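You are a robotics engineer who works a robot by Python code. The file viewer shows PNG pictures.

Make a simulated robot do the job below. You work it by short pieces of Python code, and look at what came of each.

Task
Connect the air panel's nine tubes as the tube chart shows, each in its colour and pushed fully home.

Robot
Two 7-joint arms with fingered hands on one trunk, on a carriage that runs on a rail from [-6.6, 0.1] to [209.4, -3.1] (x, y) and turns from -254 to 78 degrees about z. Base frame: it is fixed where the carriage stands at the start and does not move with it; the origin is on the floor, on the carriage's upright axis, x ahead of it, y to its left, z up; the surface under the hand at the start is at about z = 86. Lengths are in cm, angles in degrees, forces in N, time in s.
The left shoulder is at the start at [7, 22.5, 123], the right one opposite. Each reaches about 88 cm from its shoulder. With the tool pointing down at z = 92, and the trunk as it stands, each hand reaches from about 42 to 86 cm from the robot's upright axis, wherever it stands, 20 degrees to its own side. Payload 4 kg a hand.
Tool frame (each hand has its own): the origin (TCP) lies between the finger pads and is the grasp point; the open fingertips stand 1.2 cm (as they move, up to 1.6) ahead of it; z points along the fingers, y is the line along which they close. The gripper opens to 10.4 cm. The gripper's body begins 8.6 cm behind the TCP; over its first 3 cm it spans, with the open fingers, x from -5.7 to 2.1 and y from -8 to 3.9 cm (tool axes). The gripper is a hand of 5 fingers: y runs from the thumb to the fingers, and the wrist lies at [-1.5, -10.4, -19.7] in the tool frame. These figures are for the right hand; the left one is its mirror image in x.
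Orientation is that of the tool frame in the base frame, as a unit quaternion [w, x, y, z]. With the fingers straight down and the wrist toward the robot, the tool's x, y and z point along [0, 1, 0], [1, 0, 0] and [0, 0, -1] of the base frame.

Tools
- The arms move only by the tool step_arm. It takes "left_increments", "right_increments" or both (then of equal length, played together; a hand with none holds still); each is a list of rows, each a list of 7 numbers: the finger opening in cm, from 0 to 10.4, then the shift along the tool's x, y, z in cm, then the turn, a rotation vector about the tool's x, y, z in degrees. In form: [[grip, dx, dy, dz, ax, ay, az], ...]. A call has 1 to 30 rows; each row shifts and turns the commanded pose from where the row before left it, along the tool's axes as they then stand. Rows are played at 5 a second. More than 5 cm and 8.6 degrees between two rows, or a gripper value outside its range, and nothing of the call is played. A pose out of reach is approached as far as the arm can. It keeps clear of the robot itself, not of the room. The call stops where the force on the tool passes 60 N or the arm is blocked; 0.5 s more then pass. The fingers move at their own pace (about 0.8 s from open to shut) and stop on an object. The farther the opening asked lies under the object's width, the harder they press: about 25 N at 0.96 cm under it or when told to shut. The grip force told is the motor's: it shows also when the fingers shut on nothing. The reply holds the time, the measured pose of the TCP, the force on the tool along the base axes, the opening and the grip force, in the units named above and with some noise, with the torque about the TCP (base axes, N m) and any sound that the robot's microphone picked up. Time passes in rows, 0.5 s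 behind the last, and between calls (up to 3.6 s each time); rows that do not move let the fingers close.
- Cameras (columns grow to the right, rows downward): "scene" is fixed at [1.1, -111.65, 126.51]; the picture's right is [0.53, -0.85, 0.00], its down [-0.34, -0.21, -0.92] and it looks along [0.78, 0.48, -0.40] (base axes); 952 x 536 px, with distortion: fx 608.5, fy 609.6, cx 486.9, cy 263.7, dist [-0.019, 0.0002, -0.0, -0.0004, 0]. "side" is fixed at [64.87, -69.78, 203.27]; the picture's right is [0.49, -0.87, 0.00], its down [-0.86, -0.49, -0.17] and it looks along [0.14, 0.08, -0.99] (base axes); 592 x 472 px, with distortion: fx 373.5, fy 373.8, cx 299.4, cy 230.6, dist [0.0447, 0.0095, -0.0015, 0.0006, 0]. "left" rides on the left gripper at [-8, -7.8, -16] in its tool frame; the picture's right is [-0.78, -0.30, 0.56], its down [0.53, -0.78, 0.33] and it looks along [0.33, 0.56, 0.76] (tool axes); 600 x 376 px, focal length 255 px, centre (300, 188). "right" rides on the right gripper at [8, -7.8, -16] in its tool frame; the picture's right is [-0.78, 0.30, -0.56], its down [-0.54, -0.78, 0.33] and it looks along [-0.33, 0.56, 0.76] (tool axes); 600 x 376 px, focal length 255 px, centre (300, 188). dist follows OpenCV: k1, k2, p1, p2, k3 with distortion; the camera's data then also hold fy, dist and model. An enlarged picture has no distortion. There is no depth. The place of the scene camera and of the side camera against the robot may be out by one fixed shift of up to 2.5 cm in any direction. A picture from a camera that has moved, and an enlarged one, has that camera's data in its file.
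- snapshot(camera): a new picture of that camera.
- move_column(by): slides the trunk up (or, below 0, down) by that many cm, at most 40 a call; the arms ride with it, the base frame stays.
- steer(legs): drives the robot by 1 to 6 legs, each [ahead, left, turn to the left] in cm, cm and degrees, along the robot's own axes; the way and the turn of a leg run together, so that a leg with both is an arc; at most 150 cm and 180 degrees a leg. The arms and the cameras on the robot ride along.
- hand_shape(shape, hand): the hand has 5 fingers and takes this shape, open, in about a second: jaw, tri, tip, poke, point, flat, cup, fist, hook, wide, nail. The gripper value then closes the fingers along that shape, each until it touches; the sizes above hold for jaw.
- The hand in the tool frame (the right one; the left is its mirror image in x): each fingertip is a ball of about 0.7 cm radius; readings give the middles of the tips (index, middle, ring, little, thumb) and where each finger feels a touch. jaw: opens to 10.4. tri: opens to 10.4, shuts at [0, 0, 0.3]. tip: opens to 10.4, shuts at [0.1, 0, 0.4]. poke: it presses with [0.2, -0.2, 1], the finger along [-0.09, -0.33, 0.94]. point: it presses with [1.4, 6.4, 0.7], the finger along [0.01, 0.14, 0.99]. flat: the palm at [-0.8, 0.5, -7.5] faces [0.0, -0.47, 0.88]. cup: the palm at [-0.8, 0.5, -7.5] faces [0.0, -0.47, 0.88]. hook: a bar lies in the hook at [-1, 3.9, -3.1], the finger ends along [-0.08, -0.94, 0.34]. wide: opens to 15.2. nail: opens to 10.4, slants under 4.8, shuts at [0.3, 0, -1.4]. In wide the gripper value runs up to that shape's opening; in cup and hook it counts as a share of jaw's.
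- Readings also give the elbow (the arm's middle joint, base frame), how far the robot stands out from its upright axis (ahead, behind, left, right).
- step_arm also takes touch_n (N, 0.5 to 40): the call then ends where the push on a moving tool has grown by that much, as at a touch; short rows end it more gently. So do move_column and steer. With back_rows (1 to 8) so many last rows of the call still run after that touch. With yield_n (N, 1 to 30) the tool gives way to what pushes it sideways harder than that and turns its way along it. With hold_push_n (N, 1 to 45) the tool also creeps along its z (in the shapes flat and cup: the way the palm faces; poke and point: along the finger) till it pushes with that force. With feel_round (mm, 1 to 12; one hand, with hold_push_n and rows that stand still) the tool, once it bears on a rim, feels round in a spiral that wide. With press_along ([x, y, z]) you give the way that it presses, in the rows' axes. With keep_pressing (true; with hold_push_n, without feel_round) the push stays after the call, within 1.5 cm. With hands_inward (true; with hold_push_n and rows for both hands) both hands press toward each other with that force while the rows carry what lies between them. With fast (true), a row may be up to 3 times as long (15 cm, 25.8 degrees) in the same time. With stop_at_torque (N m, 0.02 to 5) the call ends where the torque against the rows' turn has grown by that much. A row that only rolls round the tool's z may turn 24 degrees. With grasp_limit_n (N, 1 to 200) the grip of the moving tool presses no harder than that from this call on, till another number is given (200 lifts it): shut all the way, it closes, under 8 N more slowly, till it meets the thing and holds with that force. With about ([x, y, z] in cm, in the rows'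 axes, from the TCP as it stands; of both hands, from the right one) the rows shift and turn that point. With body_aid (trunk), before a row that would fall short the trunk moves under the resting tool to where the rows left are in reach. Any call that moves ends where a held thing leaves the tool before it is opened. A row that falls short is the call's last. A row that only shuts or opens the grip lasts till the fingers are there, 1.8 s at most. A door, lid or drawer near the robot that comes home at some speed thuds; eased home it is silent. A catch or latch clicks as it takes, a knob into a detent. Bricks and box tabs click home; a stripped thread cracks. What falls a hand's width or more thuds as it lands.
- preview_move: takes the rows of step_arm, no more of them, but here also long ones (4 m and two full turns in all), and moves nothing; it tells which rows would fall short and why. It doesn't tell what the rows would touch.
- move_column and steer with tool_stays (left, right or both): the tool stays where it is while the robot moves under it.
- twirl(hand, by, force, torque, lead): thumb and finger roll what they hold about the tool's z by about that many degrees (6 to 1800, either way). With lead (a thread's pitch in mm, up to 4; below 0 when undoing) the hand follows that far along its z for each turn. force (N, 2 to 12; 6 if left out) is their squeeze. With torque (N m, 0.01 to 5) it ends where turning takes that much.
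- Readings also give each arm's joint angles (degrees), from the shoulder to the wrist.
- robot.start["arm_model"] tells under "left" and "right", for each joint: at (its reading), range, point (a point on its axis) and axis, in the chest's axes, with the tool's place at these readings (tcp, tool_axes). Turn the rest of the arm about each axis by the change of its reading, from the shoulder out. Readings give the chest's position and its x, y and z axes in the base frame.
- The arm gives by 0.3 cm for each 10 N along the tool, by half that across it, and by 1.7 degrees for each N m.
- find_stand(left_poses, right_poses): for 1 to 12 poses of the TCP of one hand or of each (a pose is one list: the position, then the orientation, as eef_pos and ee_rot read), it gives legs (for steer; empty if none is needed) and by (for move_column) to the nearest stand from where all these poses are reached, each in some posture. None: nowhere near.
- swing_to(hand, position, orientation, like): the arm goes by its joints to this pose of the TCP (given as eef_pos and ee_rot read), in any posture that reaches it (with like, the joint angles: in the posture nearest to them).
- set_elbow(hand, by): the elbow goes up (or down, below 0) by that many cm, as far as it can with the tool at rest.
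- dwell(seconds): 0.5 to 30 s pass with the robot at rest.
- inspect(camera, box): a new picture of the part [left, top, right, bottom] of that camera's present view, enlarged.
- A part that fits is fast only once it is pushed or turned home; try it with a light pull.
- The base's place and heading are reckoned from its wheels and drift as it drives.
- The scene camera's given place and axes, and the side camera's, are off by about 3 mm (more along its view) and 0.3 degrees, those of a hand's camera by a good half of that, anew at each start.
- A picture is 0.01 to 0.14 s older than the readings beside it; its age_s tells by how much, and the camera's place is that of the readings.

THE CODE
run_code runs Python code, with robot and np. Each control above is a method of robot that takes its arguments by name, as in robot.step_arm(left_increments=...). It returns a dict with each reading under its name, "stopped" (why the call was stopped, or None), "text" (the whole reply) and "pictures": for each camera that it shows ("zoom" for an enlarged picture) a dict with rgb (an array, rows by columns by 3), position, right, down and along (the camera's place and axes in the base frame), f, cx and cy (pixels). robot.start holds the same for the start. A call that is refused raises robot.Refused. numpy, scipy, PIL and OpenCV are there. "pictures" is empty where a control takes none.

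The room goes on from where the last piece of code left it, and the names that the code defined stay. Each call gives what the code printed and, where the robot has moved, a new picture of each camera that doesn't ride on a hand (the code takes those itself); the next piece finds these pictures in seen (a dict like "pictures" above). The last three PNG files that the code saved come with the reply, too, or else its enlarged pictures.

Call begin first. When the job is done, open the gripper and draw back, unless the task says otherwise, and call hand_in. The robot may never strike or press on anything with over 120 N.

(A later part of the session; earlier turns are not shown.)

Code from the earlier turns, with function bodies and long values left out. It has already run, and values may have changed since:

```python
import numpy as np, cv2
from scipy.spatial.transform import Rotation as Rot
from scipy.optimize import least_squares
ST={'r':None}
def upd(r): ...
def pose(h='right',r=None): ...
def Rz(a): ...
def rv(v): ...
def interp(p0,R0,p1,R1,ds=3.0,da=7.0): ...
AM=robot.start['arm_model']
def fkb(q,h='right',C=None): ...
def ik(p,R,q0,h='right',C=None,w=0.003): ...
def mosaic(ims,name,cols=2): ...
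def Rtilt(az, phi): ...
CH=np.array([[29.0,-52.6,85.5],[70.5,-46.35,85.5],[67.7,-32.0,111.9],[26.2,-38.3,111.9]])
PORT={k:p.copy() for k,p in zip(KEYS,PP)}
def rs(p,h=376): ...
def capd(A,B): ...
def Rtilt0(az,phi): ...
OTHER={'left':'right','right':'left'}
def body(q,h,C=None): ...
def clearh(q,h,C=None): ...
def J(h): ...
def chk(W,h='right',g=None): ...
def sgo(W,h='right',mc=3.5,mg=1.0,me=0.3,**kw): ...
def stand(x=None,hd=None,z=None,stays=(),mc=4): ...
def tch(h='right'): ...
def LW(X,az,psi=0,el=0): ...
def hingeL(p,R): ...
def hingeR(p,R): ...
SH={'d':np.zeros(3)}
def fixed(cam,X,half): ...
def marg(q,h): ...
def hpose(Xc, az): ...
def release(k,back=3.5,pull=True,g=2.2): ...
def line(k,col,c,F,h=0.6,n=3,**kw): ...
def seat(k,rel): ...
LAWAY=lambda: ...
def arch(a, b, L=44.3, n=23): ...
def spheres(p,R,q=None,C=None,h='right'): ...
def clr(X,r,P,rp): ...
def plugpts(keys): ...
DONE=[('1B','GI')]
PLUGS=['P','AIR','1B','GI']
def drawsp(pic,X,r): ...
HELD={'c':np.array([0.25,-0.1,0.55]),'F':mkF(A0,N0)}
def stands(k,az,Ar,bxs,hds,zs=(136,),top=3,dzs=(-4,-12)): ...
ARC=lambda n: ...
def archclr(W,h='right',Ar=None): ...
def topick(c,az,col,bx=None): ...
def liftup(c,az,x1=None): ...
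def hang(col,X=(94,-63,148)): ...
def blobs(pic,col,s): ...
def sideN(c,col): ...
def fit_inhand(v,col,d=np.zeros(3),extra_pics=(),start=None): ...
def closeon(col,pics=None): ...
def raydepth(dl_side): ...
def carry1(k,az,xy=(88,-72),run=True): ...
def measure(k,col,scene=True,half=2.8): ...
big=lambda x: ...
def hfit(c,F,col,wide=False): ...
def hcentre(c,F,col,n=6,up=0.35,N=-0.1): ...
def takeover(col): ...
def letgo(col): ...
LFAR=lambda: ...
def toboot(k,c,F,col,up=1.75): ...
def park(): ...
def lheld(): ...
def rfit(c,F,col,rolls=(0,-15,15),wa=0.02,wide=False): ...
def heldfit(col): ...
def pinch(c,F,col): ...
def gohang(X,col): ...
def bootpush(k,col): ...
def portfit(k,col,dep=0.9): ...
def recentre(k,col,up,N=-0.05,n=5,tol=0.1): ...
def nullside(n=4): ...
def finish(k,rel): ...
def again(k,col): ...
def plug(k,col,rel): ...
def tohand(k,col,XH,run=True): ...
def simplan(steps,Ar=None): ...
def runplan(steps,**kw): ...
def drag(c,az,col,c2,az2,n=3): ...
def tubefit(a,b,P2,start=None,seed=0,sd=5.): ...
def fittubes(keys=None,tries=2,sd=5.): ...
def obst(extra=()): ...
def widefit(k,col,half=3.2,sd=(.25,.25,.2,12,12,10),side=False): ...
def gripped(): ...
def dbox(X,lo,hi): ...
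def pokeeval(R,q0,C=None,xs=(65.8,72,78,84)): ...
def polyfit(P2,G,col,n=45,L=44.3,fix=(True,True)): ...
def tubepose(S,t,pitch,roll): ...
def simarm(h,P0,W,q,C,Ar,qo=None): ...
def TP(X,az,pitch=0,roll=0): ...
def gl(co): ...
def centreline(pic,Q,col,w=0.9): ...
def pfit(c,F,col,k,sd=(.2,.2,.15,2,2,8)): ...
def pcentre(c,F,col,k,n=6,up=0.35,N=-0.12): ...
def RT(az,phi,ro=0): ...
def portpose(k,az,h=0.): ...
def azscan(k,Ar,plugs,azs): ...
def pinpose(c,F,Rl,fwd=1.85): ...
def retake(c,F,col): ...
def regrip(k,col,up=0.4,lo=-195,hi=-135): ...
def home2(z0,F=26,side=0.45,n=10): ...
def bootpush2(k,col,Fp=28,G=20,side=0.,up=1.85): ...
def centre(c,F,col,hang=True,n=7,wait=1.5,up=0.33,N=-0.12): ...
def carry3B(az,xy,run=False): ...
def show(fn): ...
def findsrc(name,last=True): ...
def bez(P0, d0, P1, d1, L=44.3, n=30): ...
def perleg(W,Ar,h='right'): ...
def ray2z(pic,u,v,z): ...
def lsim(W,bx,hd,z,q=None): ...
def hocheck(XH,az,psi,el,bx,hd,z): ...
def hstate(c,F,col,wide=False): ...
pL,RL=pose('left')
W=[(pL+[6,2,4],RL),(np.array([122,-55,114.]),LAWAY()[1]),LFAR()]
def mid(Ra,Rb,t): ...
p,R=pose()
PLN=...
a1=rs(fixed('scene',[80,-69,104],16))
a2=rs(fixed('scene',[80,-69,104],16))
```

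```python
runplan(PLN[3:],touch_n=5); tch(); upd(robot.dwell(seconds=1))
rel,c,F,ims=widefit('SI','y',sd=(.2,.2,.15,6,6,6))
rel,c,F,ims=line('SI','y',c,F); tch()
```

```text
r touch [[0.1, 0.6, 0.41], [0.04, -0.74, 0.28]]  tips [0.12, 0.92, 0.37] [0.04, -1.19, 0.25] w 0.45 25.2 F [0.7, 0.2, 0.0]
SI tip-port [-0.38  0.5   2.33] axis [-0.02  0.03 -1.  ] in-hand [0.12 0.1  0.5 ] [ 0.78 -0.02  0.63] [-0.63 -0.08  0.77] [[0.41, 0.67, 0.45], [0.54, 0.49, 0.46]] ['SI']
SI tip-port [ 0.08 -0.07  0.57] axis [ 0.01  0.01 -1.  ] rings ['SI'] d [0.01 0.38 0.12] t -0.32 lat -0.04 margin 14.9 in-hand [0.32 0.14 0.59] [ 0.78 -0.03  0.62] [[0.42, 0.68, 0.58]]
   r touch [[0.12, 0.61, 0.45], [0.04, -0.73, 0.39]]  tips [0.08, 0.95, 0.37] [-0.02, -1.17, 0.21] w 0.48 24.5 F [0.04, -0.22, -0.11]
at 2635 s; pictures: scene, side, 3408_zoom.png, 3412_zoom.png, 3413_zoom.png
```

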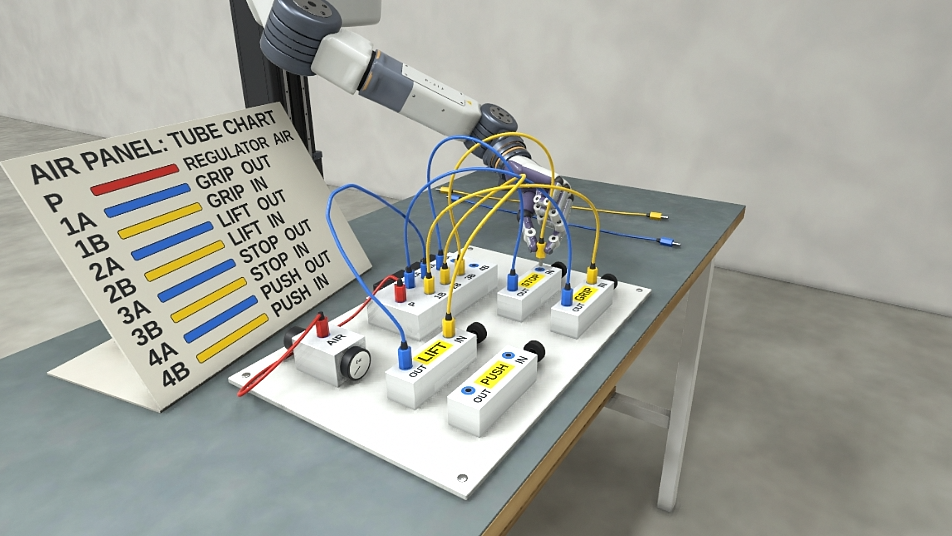

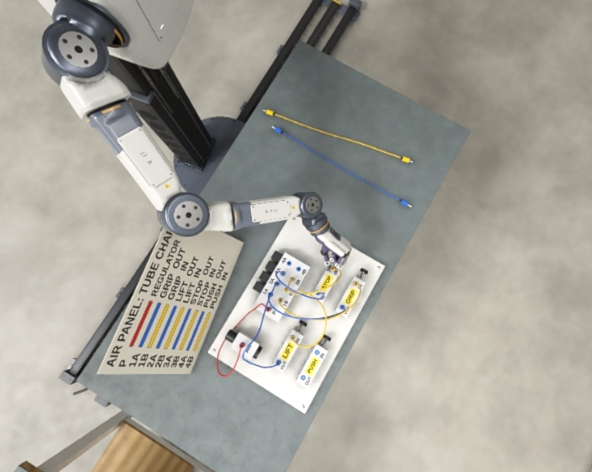

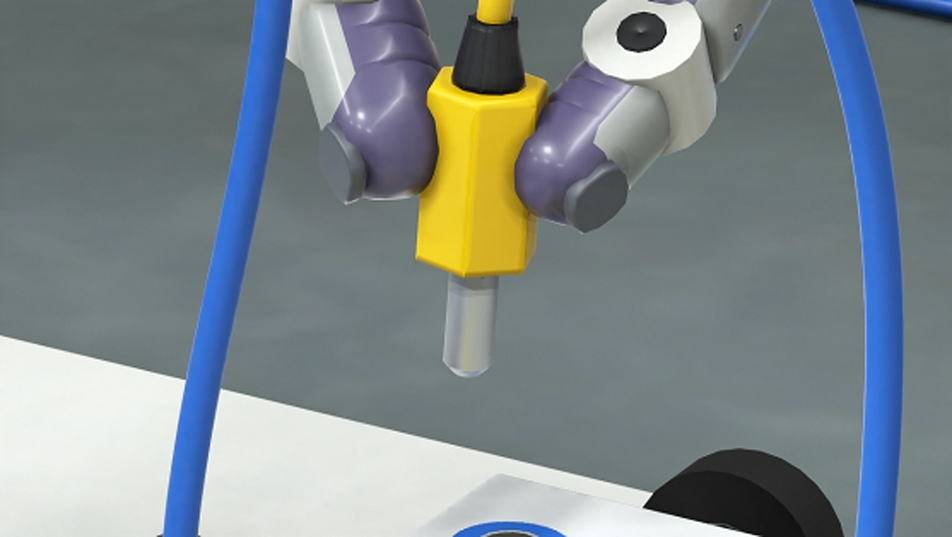

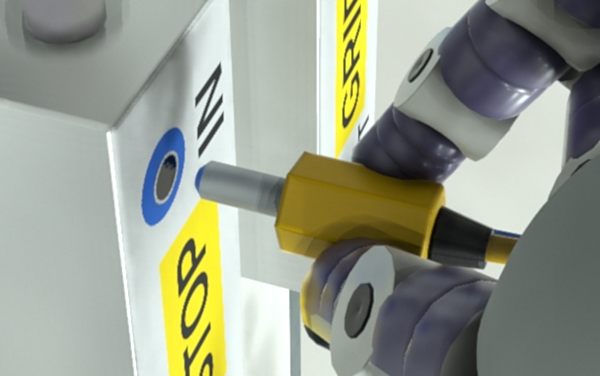

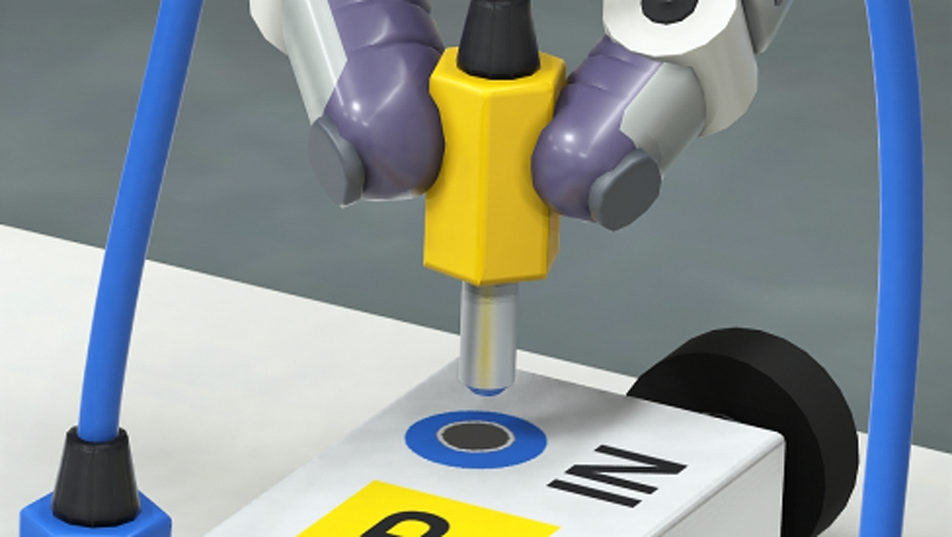

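```python
plug('SI','y',rel)
```

```text
STOPPED: stopped in row 9 (right hand): the force on the tool changed by as much as was asked; the commanded pose now lies on the row's line, as far along as the tool got
depth 0.7 [-1.4, -0.5, -1.0]
depth 1.12 [-1.0, -0.8, 7.2] {} []
   r touch [[0.08, 0.65, 0.4], [-0.01, -0.67, 0.28]]  tips [0.08, 0.95, 0.37] [-0.02, -1.17, 0.21] w 0.48 24.8 F [-0.21, -0.5, 5.78]
push 27 depth 2.14 [0.4, 4.2, 22.1] ['heard: snap']
   r touch [[0.11, 0.7, 0.41], [-0.57, -0.6, 0.17]]  tips [0.08, 0.95, 0.37] [-0.67, -1.06, 0.21] w 0.46 24.5 F [-0.61, 2.25, 17.04]
[ 1.77 -0.91  2.3 ]
HOME SI
at 2650 s; pictures: scene, side, a.png
```

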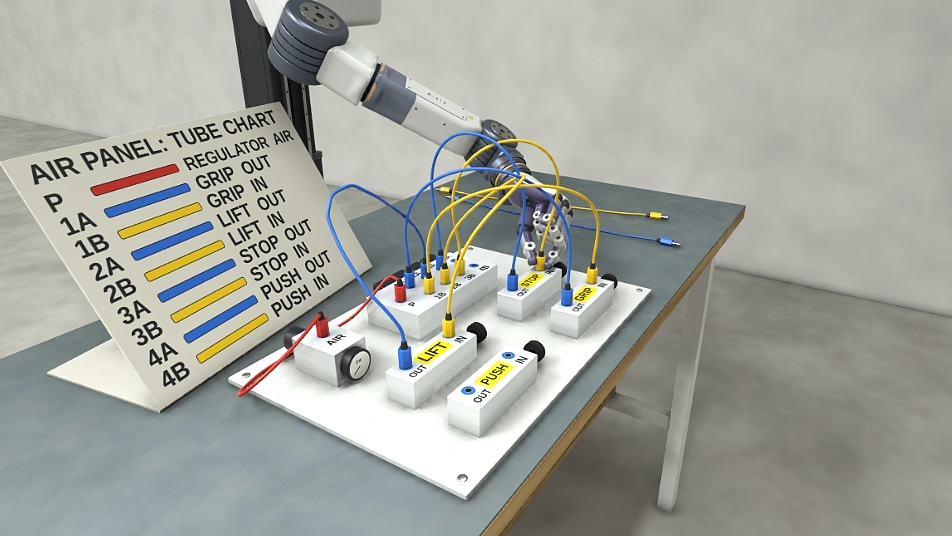

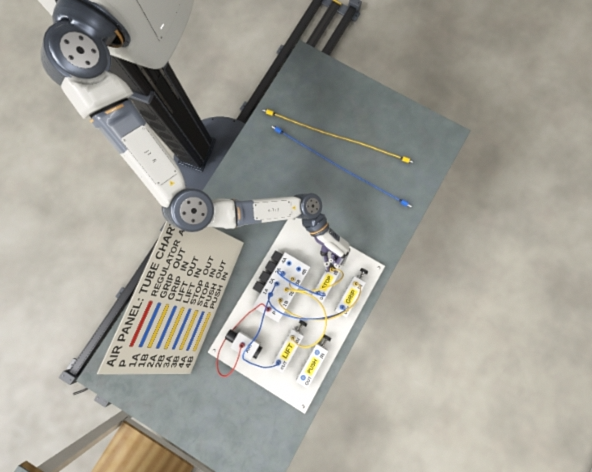

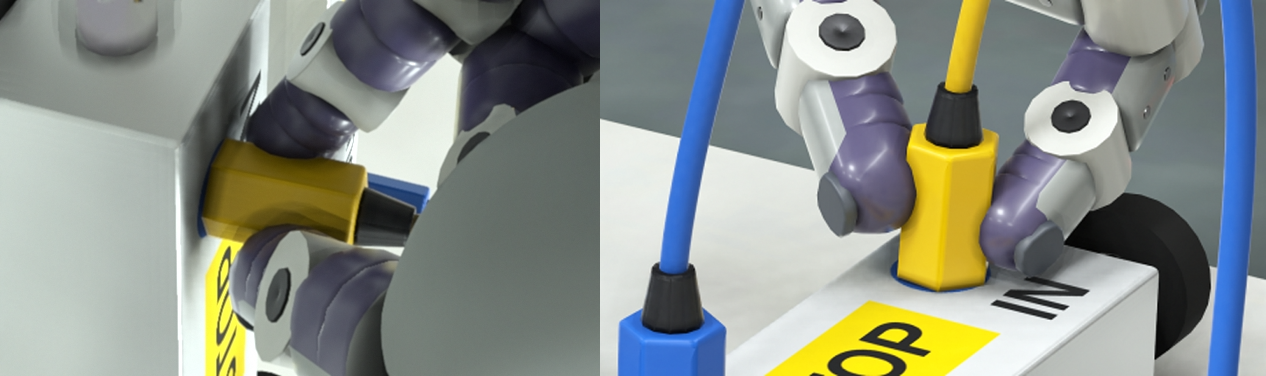

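```python
release('SI',g=2.2); PLUGS.append('SI'); DONE.append(('3B','SI')); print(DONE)
p,R=pose(); sgo([(p+[6,2,2],R),(np.array([92,-66,112.]),Rtilt(180,30))],g=2.6); upd(robot.dwell(seconds=2))
print(findsrc('fittubes')[1])
a1=fixed('scene',[64,-72,100],20); a2=fixed('side',[62,-72,98],24)
```

```text
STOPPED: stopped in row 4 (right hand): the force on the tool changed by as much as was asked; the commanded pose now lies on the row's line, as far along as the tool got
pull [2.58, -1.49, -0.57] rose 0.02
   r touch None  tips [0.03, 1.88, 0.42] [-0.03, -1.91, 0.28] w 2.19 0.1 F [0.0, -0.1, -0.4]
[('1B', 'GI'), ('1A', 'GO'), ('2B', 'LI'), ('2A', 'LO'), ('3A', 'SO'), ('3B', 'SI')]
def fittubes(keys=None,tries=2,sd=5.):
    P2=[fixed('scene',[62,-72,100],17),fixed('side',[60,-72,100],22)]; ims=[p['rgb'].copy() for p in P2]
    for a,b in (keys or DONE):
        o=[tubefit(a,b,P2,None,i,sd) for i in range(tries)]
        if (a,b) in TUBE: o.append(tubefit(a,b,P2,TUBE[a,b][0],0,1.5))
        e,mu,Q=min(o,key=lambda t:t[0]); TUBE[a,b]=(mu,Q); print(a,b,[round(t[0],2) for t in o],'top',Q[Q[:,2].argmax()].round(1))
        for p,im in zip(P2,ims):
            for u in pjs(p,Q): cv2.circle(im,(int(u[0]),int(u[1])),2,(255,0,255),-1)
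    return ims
at 2660 s; pictures: scene, side, 3444_zoom.png, 3445_zoom.png
```

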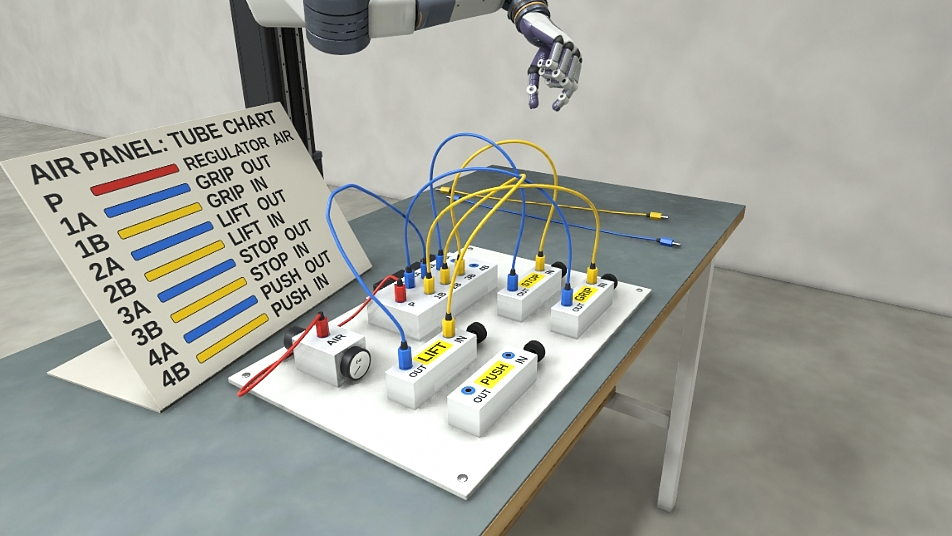

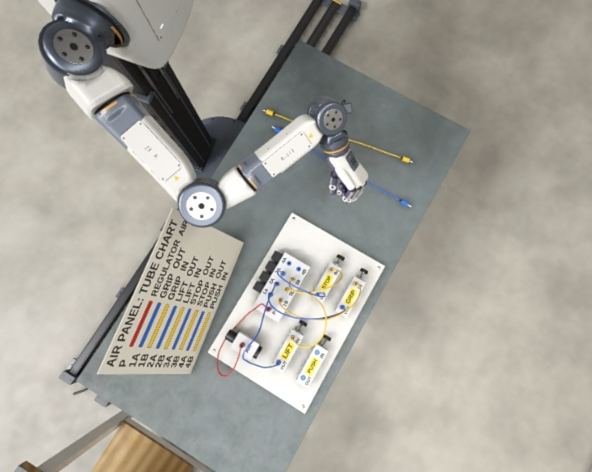

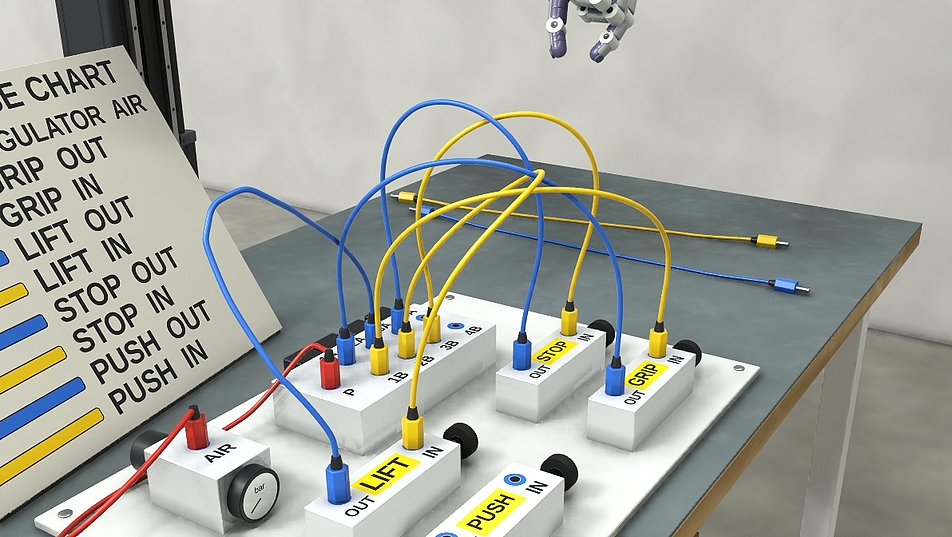

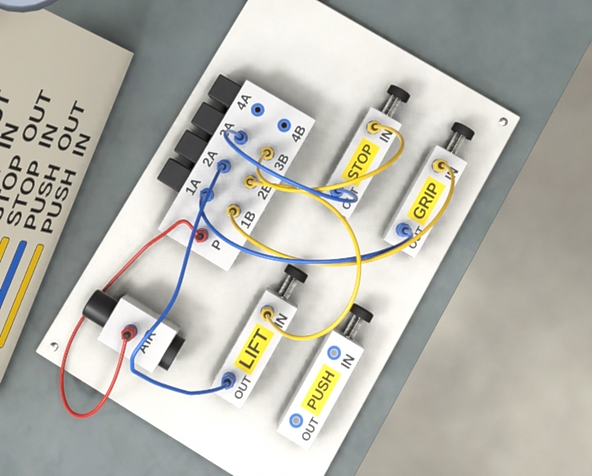

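```python
import time; t0=time.time()
ims=fittubes(tries=3,sd=6.); mosaic([rs(ims[0]) if False else ims[0],ims[1]],'a'); print(time.time()-t0)
print(findsrc('azscan')[1]); print(findsrc('ikel')[1]); print(findsrc('clearh')[1]); print(findsrc('carry1')[1])
```

```text
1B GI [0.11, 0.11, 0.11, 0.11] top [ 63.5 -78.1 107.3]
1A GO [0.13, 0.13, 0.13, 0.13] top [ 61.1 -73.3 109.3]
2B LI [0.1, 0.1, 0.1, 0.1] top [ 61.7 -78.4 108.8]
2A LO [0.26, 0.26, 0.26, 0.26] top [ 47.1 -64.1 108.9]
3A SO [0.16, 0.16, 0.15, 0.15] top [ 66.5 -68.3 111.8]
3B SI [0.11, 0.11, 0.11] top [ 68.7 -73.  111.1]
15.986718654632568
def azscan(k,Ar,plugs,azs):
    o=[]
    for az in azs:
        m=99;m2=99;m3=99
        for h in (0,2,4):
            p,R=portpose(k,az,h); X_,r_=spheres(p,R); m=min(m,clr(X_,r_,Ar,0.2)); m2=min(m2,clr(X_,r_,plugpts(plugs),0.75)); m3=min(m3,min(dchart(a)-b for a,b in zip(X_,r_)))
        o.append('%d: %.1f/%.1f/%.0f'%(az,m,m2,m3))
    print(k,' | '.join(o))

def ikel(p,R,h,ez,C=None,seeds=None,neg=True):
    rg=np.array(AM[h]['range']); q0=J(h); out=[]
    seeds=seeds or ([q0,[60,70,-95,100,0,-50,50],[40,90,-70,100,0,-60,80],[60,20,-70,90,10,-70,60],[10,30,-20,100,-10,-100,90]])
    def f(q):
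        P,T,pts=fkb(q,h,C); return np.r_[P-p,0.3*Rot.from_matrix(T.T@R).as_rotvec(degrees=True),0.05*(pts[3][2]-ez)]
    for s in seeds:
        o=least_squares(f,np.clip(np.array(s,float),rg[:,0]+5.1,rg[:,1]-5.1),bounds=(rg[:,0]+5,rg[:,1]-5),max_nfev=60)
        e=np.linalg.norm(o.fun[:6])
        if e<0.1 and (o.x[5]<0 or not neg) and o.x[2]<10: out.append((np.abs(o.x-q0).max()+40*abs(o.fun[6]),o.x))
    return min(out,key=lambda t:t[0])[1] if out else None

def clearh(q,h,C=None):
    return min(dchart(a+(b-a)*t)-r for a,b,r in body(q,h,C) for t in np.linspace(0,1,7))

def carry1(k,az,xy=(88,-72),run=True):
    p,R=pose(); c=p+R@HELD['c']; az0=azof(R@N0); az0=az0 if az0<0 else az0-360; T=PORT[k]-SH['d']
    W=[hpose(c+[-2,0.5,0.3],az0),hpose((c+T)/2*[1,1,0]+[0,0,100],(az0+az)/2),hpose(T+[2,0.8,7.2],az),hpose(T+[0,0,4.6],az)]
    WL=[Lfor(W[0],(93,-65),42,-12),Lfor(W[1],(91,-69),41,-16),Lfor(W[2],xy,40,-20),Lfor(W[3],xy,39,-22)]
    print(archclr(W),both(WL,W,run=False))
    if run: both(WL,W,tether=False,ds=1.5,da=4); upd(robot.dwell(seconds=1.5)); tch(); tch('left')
at 2660 s; pictures: a.png
```

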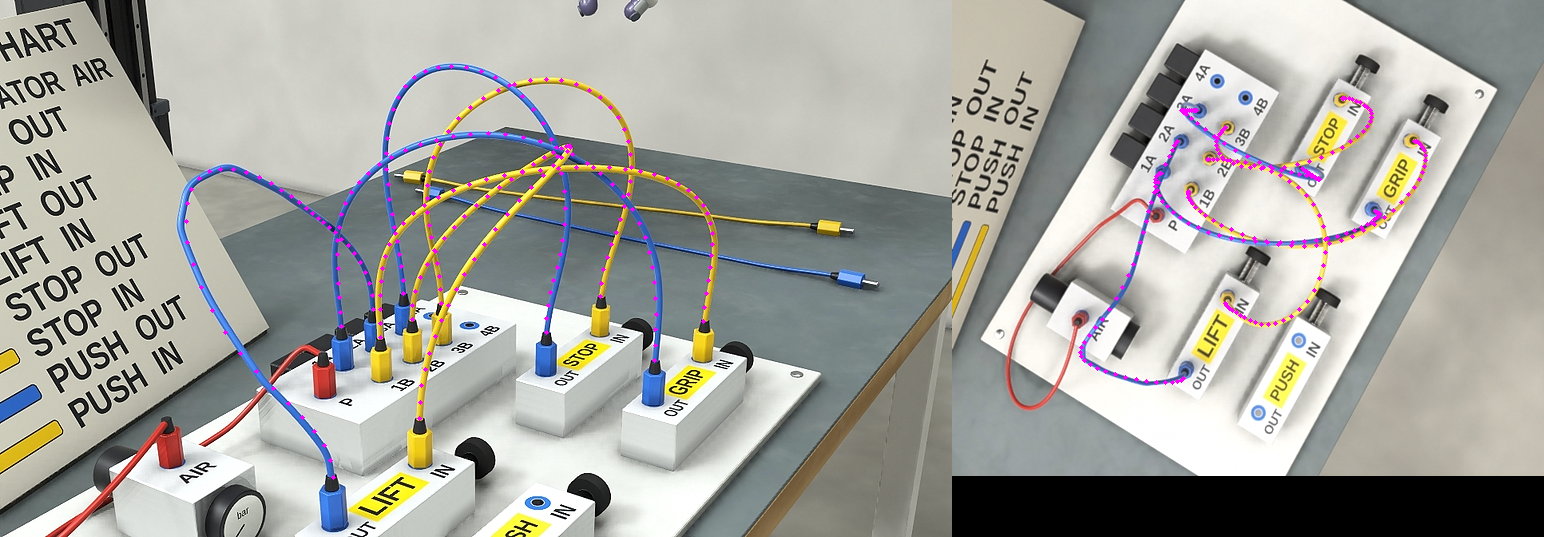

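```python
Ar=obst()
azscan('PI',Ar,PLUGS,range(-90,50,15)); azscan('PO',Ar,PLUGS+['PI'],range(-90,50,15)); azscan('4B',Ar,PLUGS,range(-220,-100,15)); azscan('4A',Ar,PLUGS+['4B'],range(-200,-80,15))
t0=time.time()
for k,az_ in (('PI',-40),('PI',-20),('PO',-30),('PO',-10)):
    print(k,az_)
    for o in stands(k,az_,Ar,(10,20,30,40,50),(-60,-40,-20,0),zs=(128,),top=3,dzs=(-4,)): print('   ',o)
    print(time.time()-t0)
```

```text
PI -90: -2.3/-0.2/14 | -75: -0.7/2.7/16 | -60: -0.4/2.0/19 | -45: 0.4/2.1/23 | -30: 1.5/2.4/28 | -15: 2.7/3.0/28 | 0: 3.1/4.0/29 | 15: 3.5/5.0/30 | 30: 4.0/5.6/31 | 45: 4.5/5.9/32
PO -90: 0.8/3.0/13 | -75: 1.0/2.7/15 | -60: 1.5/2.0/18 | -45: 1.5/2.1/23 | -30: 2.6/2.4/27 | -15: 3.4/3.0/27 | 0: 4.4/4.0/28 | 15: 5.5/5.0/29 | 30: 6.1/5.6/30 | 45: 6.4/5.5/30
4B -220: 1.9/1.4/19 | -205: 2.3/1.8/18 | -190: 2.7/2.2/17 | -175: 2.9/2.3/16 | -160: 2.5/1.9/13 | -145: 2.0/1.4/9 | -130: 1.2/0.6/6 | -115: 0.3/-0.1/2
4A -200: 2.5/-0.8/15 | -185: 2.9/-0.2/14 | -170: 2.8/0.5/13 | -155: 2.3/0.7/10 | -140: 1.9/1.0/6 | -125: 1.5/1.0/3 | -110: 1.2/0.6/-1 | -95: 0.8/0.2/-1
PI -40
    (2.7, 40, 0, 128, [-28, 85, -90, 41, -93, -92, 159], np.float64(8.0), 1.7)
    (0.0, 30, 0, 128, [-61, 91, -36, 47, -108, -77, 161], np.float64(8.9), 1.7)
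    (0.0, 50, -20, 128, [-58, 86, -7, 45, -149, -75, 167], np.float64(8.4), 1.7)
2.4319756031036377
PI -20
4.153950929641724
PO -30
    (np.float64(0.7), 40, -20, 128, [48, 79, -139, 28, -128, -92, 164], np.float64(7.0), 2.8)
6.079377174377441
PO -10
6.080116271972656
at 2660 s; pictures: none, as the robot has not moved
```

```python
t0=time.time()
for k,az_ in (('PI',-70),('PI',-60),('PI',-50),('PO',-90),('PO',-75),('PO',-60),('PO',-45)):
    print(k,az_)
    for o in stands(k,az_,Ar,(25,35,45,55),(-55,-40,-25,-10),zs=(126,134),top=3,dzs=(-4,)): print('   ',o)
print(time.time()-t0)
print(findsrc('dchart')[1]); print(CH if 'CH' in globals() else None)
```

```text
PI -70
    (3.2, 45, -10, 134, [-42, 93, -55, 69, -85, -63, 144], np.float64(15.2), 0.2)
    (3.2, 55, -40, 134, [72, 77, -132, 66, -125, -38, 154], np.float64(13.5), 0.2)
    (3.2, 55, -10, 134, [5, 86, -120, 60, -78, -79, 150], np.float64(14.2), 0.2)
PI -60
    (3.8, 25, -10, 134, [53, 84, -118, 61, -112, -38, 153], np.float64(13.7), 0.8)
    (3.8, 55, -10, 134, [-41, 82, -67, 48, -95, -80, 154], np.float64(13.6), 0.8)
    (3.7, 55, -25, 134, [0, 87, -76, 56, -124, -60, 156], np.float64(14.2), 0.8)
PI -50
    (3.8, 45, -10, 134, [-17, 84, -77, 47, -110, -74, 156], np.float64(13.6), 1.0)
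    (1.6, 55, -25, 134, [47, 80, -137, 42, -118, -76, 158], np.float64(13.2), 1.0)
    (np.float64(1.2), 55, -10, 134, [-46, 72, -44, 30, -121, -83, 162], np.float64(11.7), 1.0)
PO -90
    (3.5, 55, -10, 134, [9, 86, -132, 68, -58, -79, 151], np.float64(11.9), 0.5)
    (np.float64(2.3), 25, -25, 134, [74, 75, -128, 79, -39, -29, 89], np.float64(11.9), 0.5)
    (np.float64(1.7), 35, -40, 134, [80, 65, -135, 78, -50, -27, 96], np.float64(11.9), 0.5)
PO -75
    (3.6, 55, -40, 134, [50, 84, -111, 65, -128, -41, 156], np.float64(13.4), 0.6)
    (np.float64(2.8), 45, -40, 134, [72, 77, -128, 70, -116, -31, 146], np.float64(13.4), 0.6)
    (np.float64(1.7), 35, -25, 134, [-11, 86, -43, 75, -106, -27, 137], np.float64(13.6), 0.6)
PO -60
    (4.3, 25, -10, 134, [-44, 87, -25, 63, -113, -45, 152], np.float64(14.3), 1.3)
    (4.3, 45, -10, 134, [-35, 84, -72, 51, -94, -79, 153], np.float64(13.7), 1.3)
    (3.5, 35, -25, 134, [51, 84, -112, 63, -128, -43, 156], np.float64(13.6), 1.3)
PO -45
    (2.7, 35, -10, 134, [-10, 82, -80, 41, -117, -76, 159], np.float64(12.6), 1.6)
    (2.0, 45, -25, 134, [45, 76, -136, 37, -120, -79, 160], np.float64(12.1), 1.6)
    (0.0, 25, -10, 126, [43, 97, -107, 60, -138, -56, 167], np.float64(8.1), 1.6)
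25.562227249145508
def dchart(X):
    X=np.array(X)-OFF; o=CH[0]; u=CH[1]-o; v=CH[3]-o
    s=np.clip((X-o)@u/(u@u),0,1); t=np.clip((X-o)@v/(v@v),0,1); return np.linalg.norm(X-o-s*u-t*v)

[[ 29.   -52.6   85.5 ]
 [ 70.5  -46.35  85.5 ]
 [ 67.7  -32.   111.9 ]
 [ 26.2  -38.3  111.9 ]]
at 2660 s; pictures: none, as the robot has not moved
```

```python
print(findsrc('ik')[1]); print(findsrc('drive')[1]); print(findsrc('hingeR')[1])
def sim2(steps,st=None,Ar=None,quiet=False):
    # steps: ('stand',x,hd,z,stays) or (WL,WR)
    Ar=obst() if Ar is None else Ar
    if st is None:
        bx,by,bh=ST['r']['robot x, y, heading']; st=dict(b=(bx,bh,ST['r']['chest position'][2]),Q={h:J(h) for h in OTHER},P={h:pose(h) for h in OTHER})
    b=st['b']; Q={h:st['Q'][h].copy() for h in OTHER}; P=dict(st['P']); CCf=lambda b:(np.array([b[0],-0.0148*b[0],b[2]]),Rz(b[1])); tot=[]
    for s_ in steps:
        seq=[]
        if isinstance(s_[0],str):
            x,hd,z,stays=s_[1:]; bx,bh,bz=b; zz=max(z,bz)
            B=[(bx,bh,v) for v in np.linspace(bz,zz,2)]+[(v,bh,zz) for v in np.linspace(bx,x,2+int(abs(x-bx)/3))]+[(x,v,zz) for v in np.linspace(bh,hd,2+int(abs(hd-bh)/3))]+[(x,hd,v) for v in np.linspace(zz,z,3)]
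            C0=CCf(b); rel_={h:(C0[1].T@(P[h][0]-C0[0]),C0[1].T@P[h][1]) for h in OTHER}
            for bb in B:
                C=CCf(bb); seq.append((bb,{h:(P[h] if h in stays else (C[0]+C[1]@rel_[h][0],C[1]@rel_[h][1])) for h in OTHER}))
        else:
            T={'left':s_[0] or P['left'],'right':s_[1] or P['right']}; n=max(len(interp(*P[h],*T[h],2,5)) for h in OTHER)
            for i in range(1,n+1): seq.append((b,{h:(P[h][0]+(T[h][0]-P[h][0])*i/n,mid(P[h][1],T[h][1],i/n)) for h in OTHER}))
        m=dict(chart=99,aR=99,aL=99,plugs=99,gap=99,q6=99,mR=99,mL=99,err=0,span=0)
        for b,P in seq:
            C=CCf(b); e=0
            for h in OTHER: Q[h],e_=ik(*P[h],Q[h],h,C); e=max(e,e_)
            X_,r_=spheres(*P['right'],Q['right'],C); XL,rL=spheres(*P['left'],Q['left'],C,'left')
            for k_,v_ in (('chart',min(clearh(Q[h],h,C) for h in OTHER)),('aR',clr(X_,r_,Ar,0.2)),('aL',clr(XL,rL,Ar,0.2)),('plugs',clr(X_,r_,plugpts(PLUGS),0.75)),('gap',capd(body(Q['right'],'right',C),body(Q['left'],'left',C))[0]),('q6',abs(Q['right'][5])),('mR',marg(Q['right'],'right')),('mL',marg(Q['left'],'left')),('err',-e),('span',-np.linalg.norm(hingeL(*P['left'])-hingeR(*P['right'])))): m[k_]=min(m[k_],v_)
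        tot.append(m)
        if not quiet: print('S' if isinstance(s_[0],str) else 'g',' '.join('%s %.1f'%(k_,abs(v_) if k_ in('err','span') else v_) for k_,v_ in m.items()),'L',np.round(Q['left']).astype(int).tolist(),'R',np.round(Q['right']).astype(int).tolist(),'c',(P['right'][0]+P['right'][1]@HELD['c']).round().tolist(),'top',P['left'][0].round().tolist())
    return dict(b=b,Q=Q,P=P,m=tot)
st0=sim2([(LW([110,-60,135],-10,45,25),None),(LW((94,-63,143.3),-10,45,25),hpose((88.8,-63.4,95.4),-167))])
STP=[(LW((96,-62,152),0,45,30),hpose((88,-68,117),-150)),('stand',66,-80,140,()),(LW((66,-62,150),10,45,30),hpose((54,-72,117),-125)),('stand',66,-50,140,('left','right')),(LW((68,-60,148),30,45,30),hpose((53,-76,117),-110)),('stand',55,-18,134,('left','right')),(LW((68,-59,141),45,45,35),hpose((50,-82,116),-70)),(LW((66,-62,131),45,45,35),hpose((50,-83,102),-65)),(LW((66,-63,126),45,45,35),hpose(PORT['PI']+[0,0,4.6],-65)),(None,hpose(PORT['PI']+[0,0,0.6],-65))]
st1=sim2(STP,st0)
```

```text
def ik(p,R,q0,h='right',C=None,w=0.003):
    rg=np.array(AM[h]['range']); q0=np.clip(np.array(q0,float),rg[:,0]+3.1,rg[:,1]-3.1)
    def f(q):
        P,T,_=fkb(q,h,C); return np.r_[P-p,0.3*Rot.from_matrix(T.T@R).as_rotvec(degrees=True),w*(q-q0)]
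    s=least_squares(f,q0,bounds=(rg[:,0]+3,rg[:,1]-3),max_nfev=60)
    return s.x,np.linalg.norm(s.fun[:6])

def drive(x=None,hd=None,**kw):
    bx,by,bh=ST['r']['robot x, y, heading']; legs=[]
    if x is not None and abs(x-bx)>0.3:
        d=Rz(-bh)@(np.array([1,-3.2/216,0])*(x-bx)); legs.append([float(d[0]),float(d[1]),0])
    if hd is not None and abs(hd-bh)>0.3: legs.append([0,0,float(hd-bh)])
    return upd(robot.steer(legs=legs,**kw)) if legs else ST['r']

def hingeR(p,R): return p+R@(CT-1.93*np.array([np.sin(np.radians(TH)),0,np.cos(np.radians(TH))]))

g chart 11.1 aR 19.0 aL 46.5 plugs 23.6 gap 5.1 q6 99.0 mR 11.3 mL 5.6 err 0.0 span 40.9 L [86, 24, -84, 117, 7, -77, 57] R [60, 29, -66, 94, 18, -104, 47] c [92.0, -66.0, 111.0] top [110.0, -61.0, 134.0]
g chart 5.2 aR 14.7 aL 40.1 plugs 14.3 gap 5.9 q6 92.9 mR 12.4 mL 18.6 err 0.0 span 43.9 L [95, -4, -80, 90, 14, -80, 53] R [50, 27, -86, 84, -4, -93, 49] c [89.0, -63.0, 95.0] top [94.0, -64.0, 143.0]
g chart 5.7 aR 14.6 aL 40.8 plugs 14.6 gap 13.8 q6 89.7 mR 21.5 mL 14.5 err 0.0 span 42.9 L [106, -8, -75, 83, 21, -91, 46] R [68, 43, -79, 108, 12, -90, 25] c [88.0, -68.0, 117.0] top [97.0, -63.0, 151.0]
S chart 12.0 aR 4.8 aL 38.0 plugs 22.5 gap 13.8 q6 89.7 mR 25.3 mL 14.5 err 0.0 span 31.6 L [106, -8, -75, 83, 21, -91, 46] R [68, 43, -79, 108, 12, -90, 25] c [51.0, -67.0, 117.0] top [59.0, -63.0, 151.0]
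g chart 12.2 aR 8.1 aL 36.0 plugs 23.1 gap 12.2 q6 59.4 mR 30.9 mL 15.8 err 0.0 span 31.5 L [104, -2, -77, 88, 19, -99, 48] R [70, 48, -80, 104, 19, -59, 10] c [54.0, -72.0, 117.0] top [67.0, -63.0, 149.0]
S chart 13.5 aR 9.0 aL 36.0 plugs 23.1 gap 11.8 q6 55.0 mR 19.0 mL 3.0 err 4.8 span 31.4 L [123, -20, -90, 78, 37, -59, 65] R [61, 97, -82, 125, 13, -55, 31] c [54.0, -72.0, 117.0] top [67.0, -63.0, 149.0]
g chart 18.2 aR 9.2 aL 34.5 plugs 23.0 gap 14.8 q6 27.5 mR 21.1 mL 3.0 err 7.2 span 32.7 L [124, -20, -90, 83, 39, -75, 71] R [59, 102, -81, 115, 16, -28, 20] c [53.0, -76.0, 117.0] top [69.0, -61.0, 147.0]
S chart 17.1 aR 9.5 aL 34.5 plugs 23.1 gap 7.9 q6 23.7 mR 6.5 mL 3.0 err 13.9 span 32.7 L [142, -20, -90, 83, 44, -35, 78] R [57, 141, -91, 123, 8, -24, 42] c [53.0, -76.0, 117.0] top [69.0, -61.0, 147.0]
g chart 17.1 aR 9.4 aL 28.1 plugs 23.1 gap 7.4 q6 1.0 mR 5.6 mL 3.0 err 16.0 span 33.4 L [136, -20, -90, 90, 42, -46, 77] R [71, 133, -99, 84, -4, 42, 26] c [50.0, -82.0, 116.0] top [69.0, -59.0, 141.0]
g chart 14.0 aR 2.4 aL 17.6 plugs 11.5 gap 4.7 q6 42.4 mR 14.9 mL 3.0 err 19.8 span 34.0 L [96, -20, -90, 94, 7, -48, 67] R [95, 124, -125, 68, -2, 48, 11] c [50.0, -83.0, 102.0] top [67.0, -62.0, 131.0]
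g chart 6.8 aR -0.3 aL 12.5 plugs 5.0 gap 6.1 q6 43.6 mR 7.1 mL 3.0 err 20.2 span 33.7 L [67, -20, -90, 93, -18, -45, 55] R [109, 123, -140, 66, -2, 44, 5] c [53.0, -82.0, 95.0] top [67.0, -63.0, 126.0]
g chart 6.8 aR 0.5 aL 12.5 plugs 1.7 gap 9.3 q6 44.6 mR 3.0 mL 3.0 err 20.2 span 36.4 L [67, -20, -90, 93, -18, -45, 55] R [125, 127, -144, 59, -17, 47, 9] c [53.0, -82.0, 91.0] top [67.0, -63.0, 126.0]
at 2660 s; pictures: none, as the robot has not moved
```

```python
def rsol(p,R,C,ez,seed):
    rg=np.array(AM['right']['range'])
    def f(q):
        P,T,pts=fkb(q,'right',C); return np.r_[P-p,0.3*Rot.from_matrix(T.T@R).as_rotvec(degrees=True),0.05*(pts[3][2]-ez)]
    o=least_squares(f,np.array(seed,float),bounds=(rg[:,0]+5,rg[:,1]-5),max_nfev=60); return o.x,np.linalg.norm(o.fun[:6])
t0=time.time(); res=[]
Ar=obst()
for bx,hd in ((30,-60),(38,-60),(46,-60),(54,-60),(30,-48),(38,-48),(46,-48),(22,-40),(30,-38),(38,-38)):
  for z in (132,):
    C=(np.array([bx,-0.0148*bx,z]),Rz(hd))
    TL=LW((68,-63,124),hd+75,45,30); qL=np.array([90,0,-85,85,10,-70,60.])
    for _ in range(3): qL,eL=ik(*TL,qL,'left',C)
    line_=[]
    for az_ in (-80,-65,-50):
        p,R=hpose(PORT['PI']+[0,0,0.6],az_)
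        for ez in (118,130):
            q,e=rsol(p,R,C,ez,[70,70,-110,70,20,20,0]); X_,r_=spheres(p,R,q,C)
            line_.append('az%d e%d: '%(az_,ez)+('--' if e>0.1 else 'q6 %d q4 %d m %d ch %d a %.1f g %d'%(q[5],q[3],marg(q,'right'),clearh(q,'right',C),clr(X_,r_,Ar,0.2),capd(body(q,'right',C),body(qL,'left',C))[0])))
    print(bx,hd,z,'L e %.1f m %d'%(eL,marg(qL,'left')),' | '.join(line_))
print(time.time()-t0)
```

```text
30 -60 132 L e 0.0 m 46 az-80 e118: q6 6 q4 39 m 37 ch 7 a -0.9 g 20 | az-80 e130: q6 14 q4 39 m 5 ch 9 a -0.9 g 18 | az-65 e118: q6 31 q4 20 m 18 ch 5 a 0.8 g 21 | az-65 e130: q6 33 q4 22 m 5 ch 6 a 0.8 g 19 | az-50 e118: -- | az-50 e130: --
38 -60 132 L e 0.0 m 38 az-80 e118: q6 6 q4 54 m 52 ch 6 a -0.9 g 20 | az-80 e130: q6 19 q4 54 m 5 ch 10 a -0.9 g 17 | az-65 e118: q6 28 q4 41 m 39 ch 5 a 0.8 g 22 | az-65 e130: q6 32 q4 41 m 5 ch 9 a 0.8 g 19 | az-50 e118: -- | az-50 e130: --
46 -60 132 L e 0.0 m 28 az-80 e118: q6 9 q4 61 m 59 ch 4 a -0.9 g 20 | az-80 e130: q6 22 q4 61 m 5 ch 11 a -0.9 g 16 | az-65 e118: q6 31 q4 49 m 47 ch 4 a 0.8 g 21 | az-65 e130: q6 36 q4 49 m 5 ch 9 a 0.8 g 17 | az-50 e118: q6 59 q4 21 m 19 ch 4 a 1.0 g 17 | az-50 e130: q6 60 q4 23 m 5 ch 6 a 1.0 g 15
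54 -60 132 L e 0.0 m 17 az-80 e118: q6 14 q4 65 m 63 ch 2 a -0.9 g 19 | az-80 e130: q6 25 q4 65 m 5 ch 11 a -0.9 g 14 | az-65 e118: q6 37 q4 51 m 49 ch 2 a 0.8 g 19 | az-65 e130: q6 41 q4 51 m 5 ch 10 a 0.8 g 14 | az-50 e118: q6 64 q4 24 m 22 ch 4 a 1.0 g 13 | az-50 e130: q6 65 q4 25 m 5 ch 7 a 1.0 g 11
30 -48 132 L e 0.0 m 22 az-80 e118: q6 -5 q4 58 m 56 ch 8 a -0.9 g 18 | az-80 e130: q6 -19 q4 58 m 5 ch 12 a -0.9 g 15 | az-65 e118: q6 20 q4 48 m 46 ch 8 a 0.8 g 21 | az-65 e130: q6 27 q4 48 m 5 ch 11 a 0.8 g 17 | az-50 e118: q6 47 q4 25 m 23 ch 6 a 1.0 g 20 | az-50 e130: q6 49 q4 26 m 5 ch 8 a 1.0 g 17
38 -48 132 L e 0.0 m 15 az-80 e118: q6 -5 q4 67 m 65 ch 6 a -0.9 g 18 | az-80 e130: q6 -21 q4 67 m 5 ch 11 a -0.9 g 14 | az-65 e118: q6 22 q4 57 m 55 ch 6 a 0.8 g 20 | az-65 e130: q6 30 q4 57 m 5 ch 11 a 0.8 g 16 | az-50 e118: q6 47 q4 39 m 37 ch 5 a 1.0 g 20 | az-50 e130: q6 50 q4 39 m 5 ch 9 a 1.0 g 16
46 -48 132 L e 0.0 m 5 az-80 e118: q6 7 q4 72 m 70 ch 4 a -0.9 g 17 | az-80 e130: q6 23 q4 72 m 5 ch 12 a -0.9 g 13 | az-65 e118: q6 28 q4 61 m 59 ch 4 a 0.8 g 19 | az-65 e130: q6 34 q4 61 m 5 ch 11 a 0.8 g 15 | az-50 e118: q6 52 q4 43 m 41 ch 4 a 1.0 g 18 | az-50 e130: q6 54 q4 44 m 5 ch 10 a 1.0 g 13
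22 -40 132 L e 0.0 m 10 az-80 e118: q6 -7 q4 54 m 52 ch 10 a -0.9 g 17 | az-80 e130: q6 -17 q4 54 m 5 ch 13 a -0.9 g 13 | az-65 e118: q6 17 q4 45 m 43 ch 10 a 0.8 g 19 | az-65 e130: q6 25 q4 45 m 5 ch 12 a 0.8 g 16 | az-50 e118: q6 45 q4 21 m 19 ch 8 a 1.0 g 19 | az-50 e130: q6 46 q4 22 m 5 ch 9 a 1.0 g 17
30 -38 132 L e 0.4 m 3 az-80 e118: q6 -7 q4 68 m 66 ch 8 a -0.9 g 17 | az-80 e130: q6 -22 q4 68 m 5 ch 12 a -0.9 g 13 | az-65 e118: q6 17 q4 59 m 57 ch 8 a 0.8 g 19 | az-65 e130: q6 27 q4 59 m 5 ch 12 a 0.8 g 15 | az-50 e118: q6 41 q4 43 m 41 ch 7 a 1.0 g 20 | az-50 e130: q6 45 q4 43 m 5 ch 10 a 1.0 g 16
38 -38 132 L e 2.5 m 3 az-80 e118: q6 2 q4 75 m 5 ch 7 a -0.9 g 18 | az-80 e130: q6 23 q4 75 m 5 ch 12 a -0.9 g 15 | az-65 e118: q6 22 q4 65 m 63 ch 6 a 0.8 g 21 | az-65 e130: q6 30 q4 65 m 5 ch 11 a 0.8 g 17 | az-50 e118: q6 45 q4 50 m 48 ch 5 a 1.0 g 21 | az-50 e130: q6 48 q4 50 m 5 ch 11 a 1.0 g 16
6.654131174087524
at 2660 s; pictures: none, as the robot has not moved
```

```python
STP=[(LW((96,-62,152),0,45,30),hpose((88,-68,117),-150)),('stand',62,-80,140,()),(LW((64,-62,148),5,45,30),hpose((50,-74,117),-115)),('stand',46,-58,136,('left','right')),(LW((66,-62,143),20,45,35),hpose((50,-81,115),-64)),(LW((66,-63,133),20,45,35),hpose((49.5,-83,102),-60)),(LW((66,-64,128),20,45,35),hpose(PORT['PI']+[0,0,4.6],-60)),(None,hpose(PORT['PI']+[0,0,0.6],-60))]
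st1=sim2(STP,st0)
```

```text
g chart 5.7 aR 14.6 aL 40.8 plugs 14.6 gap 13.8 q6 89.7 mR 21.5 mL 14.5 err 0.0 span 42.9 L [106, -8, -75, 83, 21, -91, 46] R [68, 43, -79, 108, 12, -90, 25] c [88.0, -68.0, 117.0] top [97.0, -63.0, 151.0]
S chart 12.1 aR 4.7 aL 38.0 plugs 22.4 gap 13.8 q6 89.7 mR 25.3 mL 14.5 err 0.0 span 31.6 L [106, -8, -75, 83, 21, -91, 46] R [68, 43, -79, 108, 12, -90, 25] c [47.0, -67.0, 117.0] top [55.0, -62.0, 151.0]
g chart 12.6 aR 7.8 aL 34.0 plugs 22.7 gap 12.1 q6 44.7 mR 31.2 mL 16.4 err 0.0 span 31.3 L [101, 4, -78, 96, 19, -94, 48] R [72, 51, -81, 100, 26, -45, 0] c [50.0, -74.0, 117.0] top [65.0, -63.0, 147.0]
S chart 14.9 aR 10.1 aL 34.0 plugs 23.2 gap 13.0 q6 44.7 mR 33.4 mL 20.8 err 0.0 span 31.0 L [102, 1, -73, 86, 26, -69, 38] R [72, 62, -77, 111, 23, -64, 11] c [50.0, -74.0, 117.0] top [65.0, -63.0, 147.0]
g chart 14.8 aR 9.2 aL 29.2 plugs 22.3 gap 13.5 q6 22.6 mR 34.3 mL 19.3 err 0.0 span 32.4 L [101, -4, -81, 84, 18, -83, 44] R [66, 64, -67, 76, 122, -38, -113] c [50.0, -81.0, 115.0] top [67.0, -63.0, 143.0]
g chart 9.3 aR 3.0 aL 19.2 plugs 11.6 gap 22.2 q6 38.4 mR 30.0 mL 19.3 err 0.0 span 35.3 L [93, -4, -88, 85, 10, -82, 52] R [53, 52, -59, 54, 134, -44, -142] c [50.0, -83.0, 102.0] top [67.0, -64.0, 133.0]
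g chart 5.5 aR -0.2 aL 14.1 plugs 4.9 gap 18.4 q6 41.8 mR 22.4 mL 18.2 err 0.0 span 35.0 L [89, -5, -92, 83, 5, -80, 56] R [49, 43, -58, 46, 135, -42, -150] c [53.0, -82.0, 95.0] top [67.0, -65.0, 128.0]
g chart 3.7 aR 0.4 aL 14.1 plugs 1.6 gap 17.7 q6 43.3 mR 13.9 mL 18.2 err 0.0 span 37.8 L [89, -5, -92, 83, 5, -80, 56] R [48, 37, -55, 35, 137, -45, -158] c [53.0, -82.0, 91.0] top [67.0, -65.0, 128.0]
at 2660 s; pictures: none, as the robot has not moved
```

```python
print(findsrc('sgo')[1]); print(findsrc('upd')[1])
sgo([hpose((88,-68,118),-150)],g=2.0)
print(stand(62,-80,140))
sgo([hpose((50,-74,118),-115)])
print(stand(46,-58,136,stays=('right',))); print(J('right'),fkb(J('right'),'right')[2][3])
```

```text
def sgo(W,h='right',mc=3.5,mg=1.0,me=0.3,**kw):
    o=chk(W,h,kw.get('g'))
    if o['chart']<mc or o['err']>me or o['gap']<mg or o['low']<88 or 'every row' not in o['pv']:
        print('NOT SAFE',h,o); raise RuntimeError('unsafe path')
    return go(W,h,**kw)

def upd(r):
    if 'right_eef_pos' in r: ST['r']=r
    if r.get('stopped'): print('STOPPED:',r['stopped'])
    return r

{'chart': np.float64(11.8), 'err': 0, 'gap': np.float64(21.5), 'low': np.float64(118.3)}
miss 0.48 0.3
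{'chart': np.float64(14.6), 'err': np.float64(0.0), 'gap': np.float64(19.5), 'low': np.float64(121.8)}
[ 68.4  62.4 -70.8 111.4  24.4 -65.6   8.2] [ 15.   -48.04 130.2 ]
at 2674 s; pictures: scene, side
```

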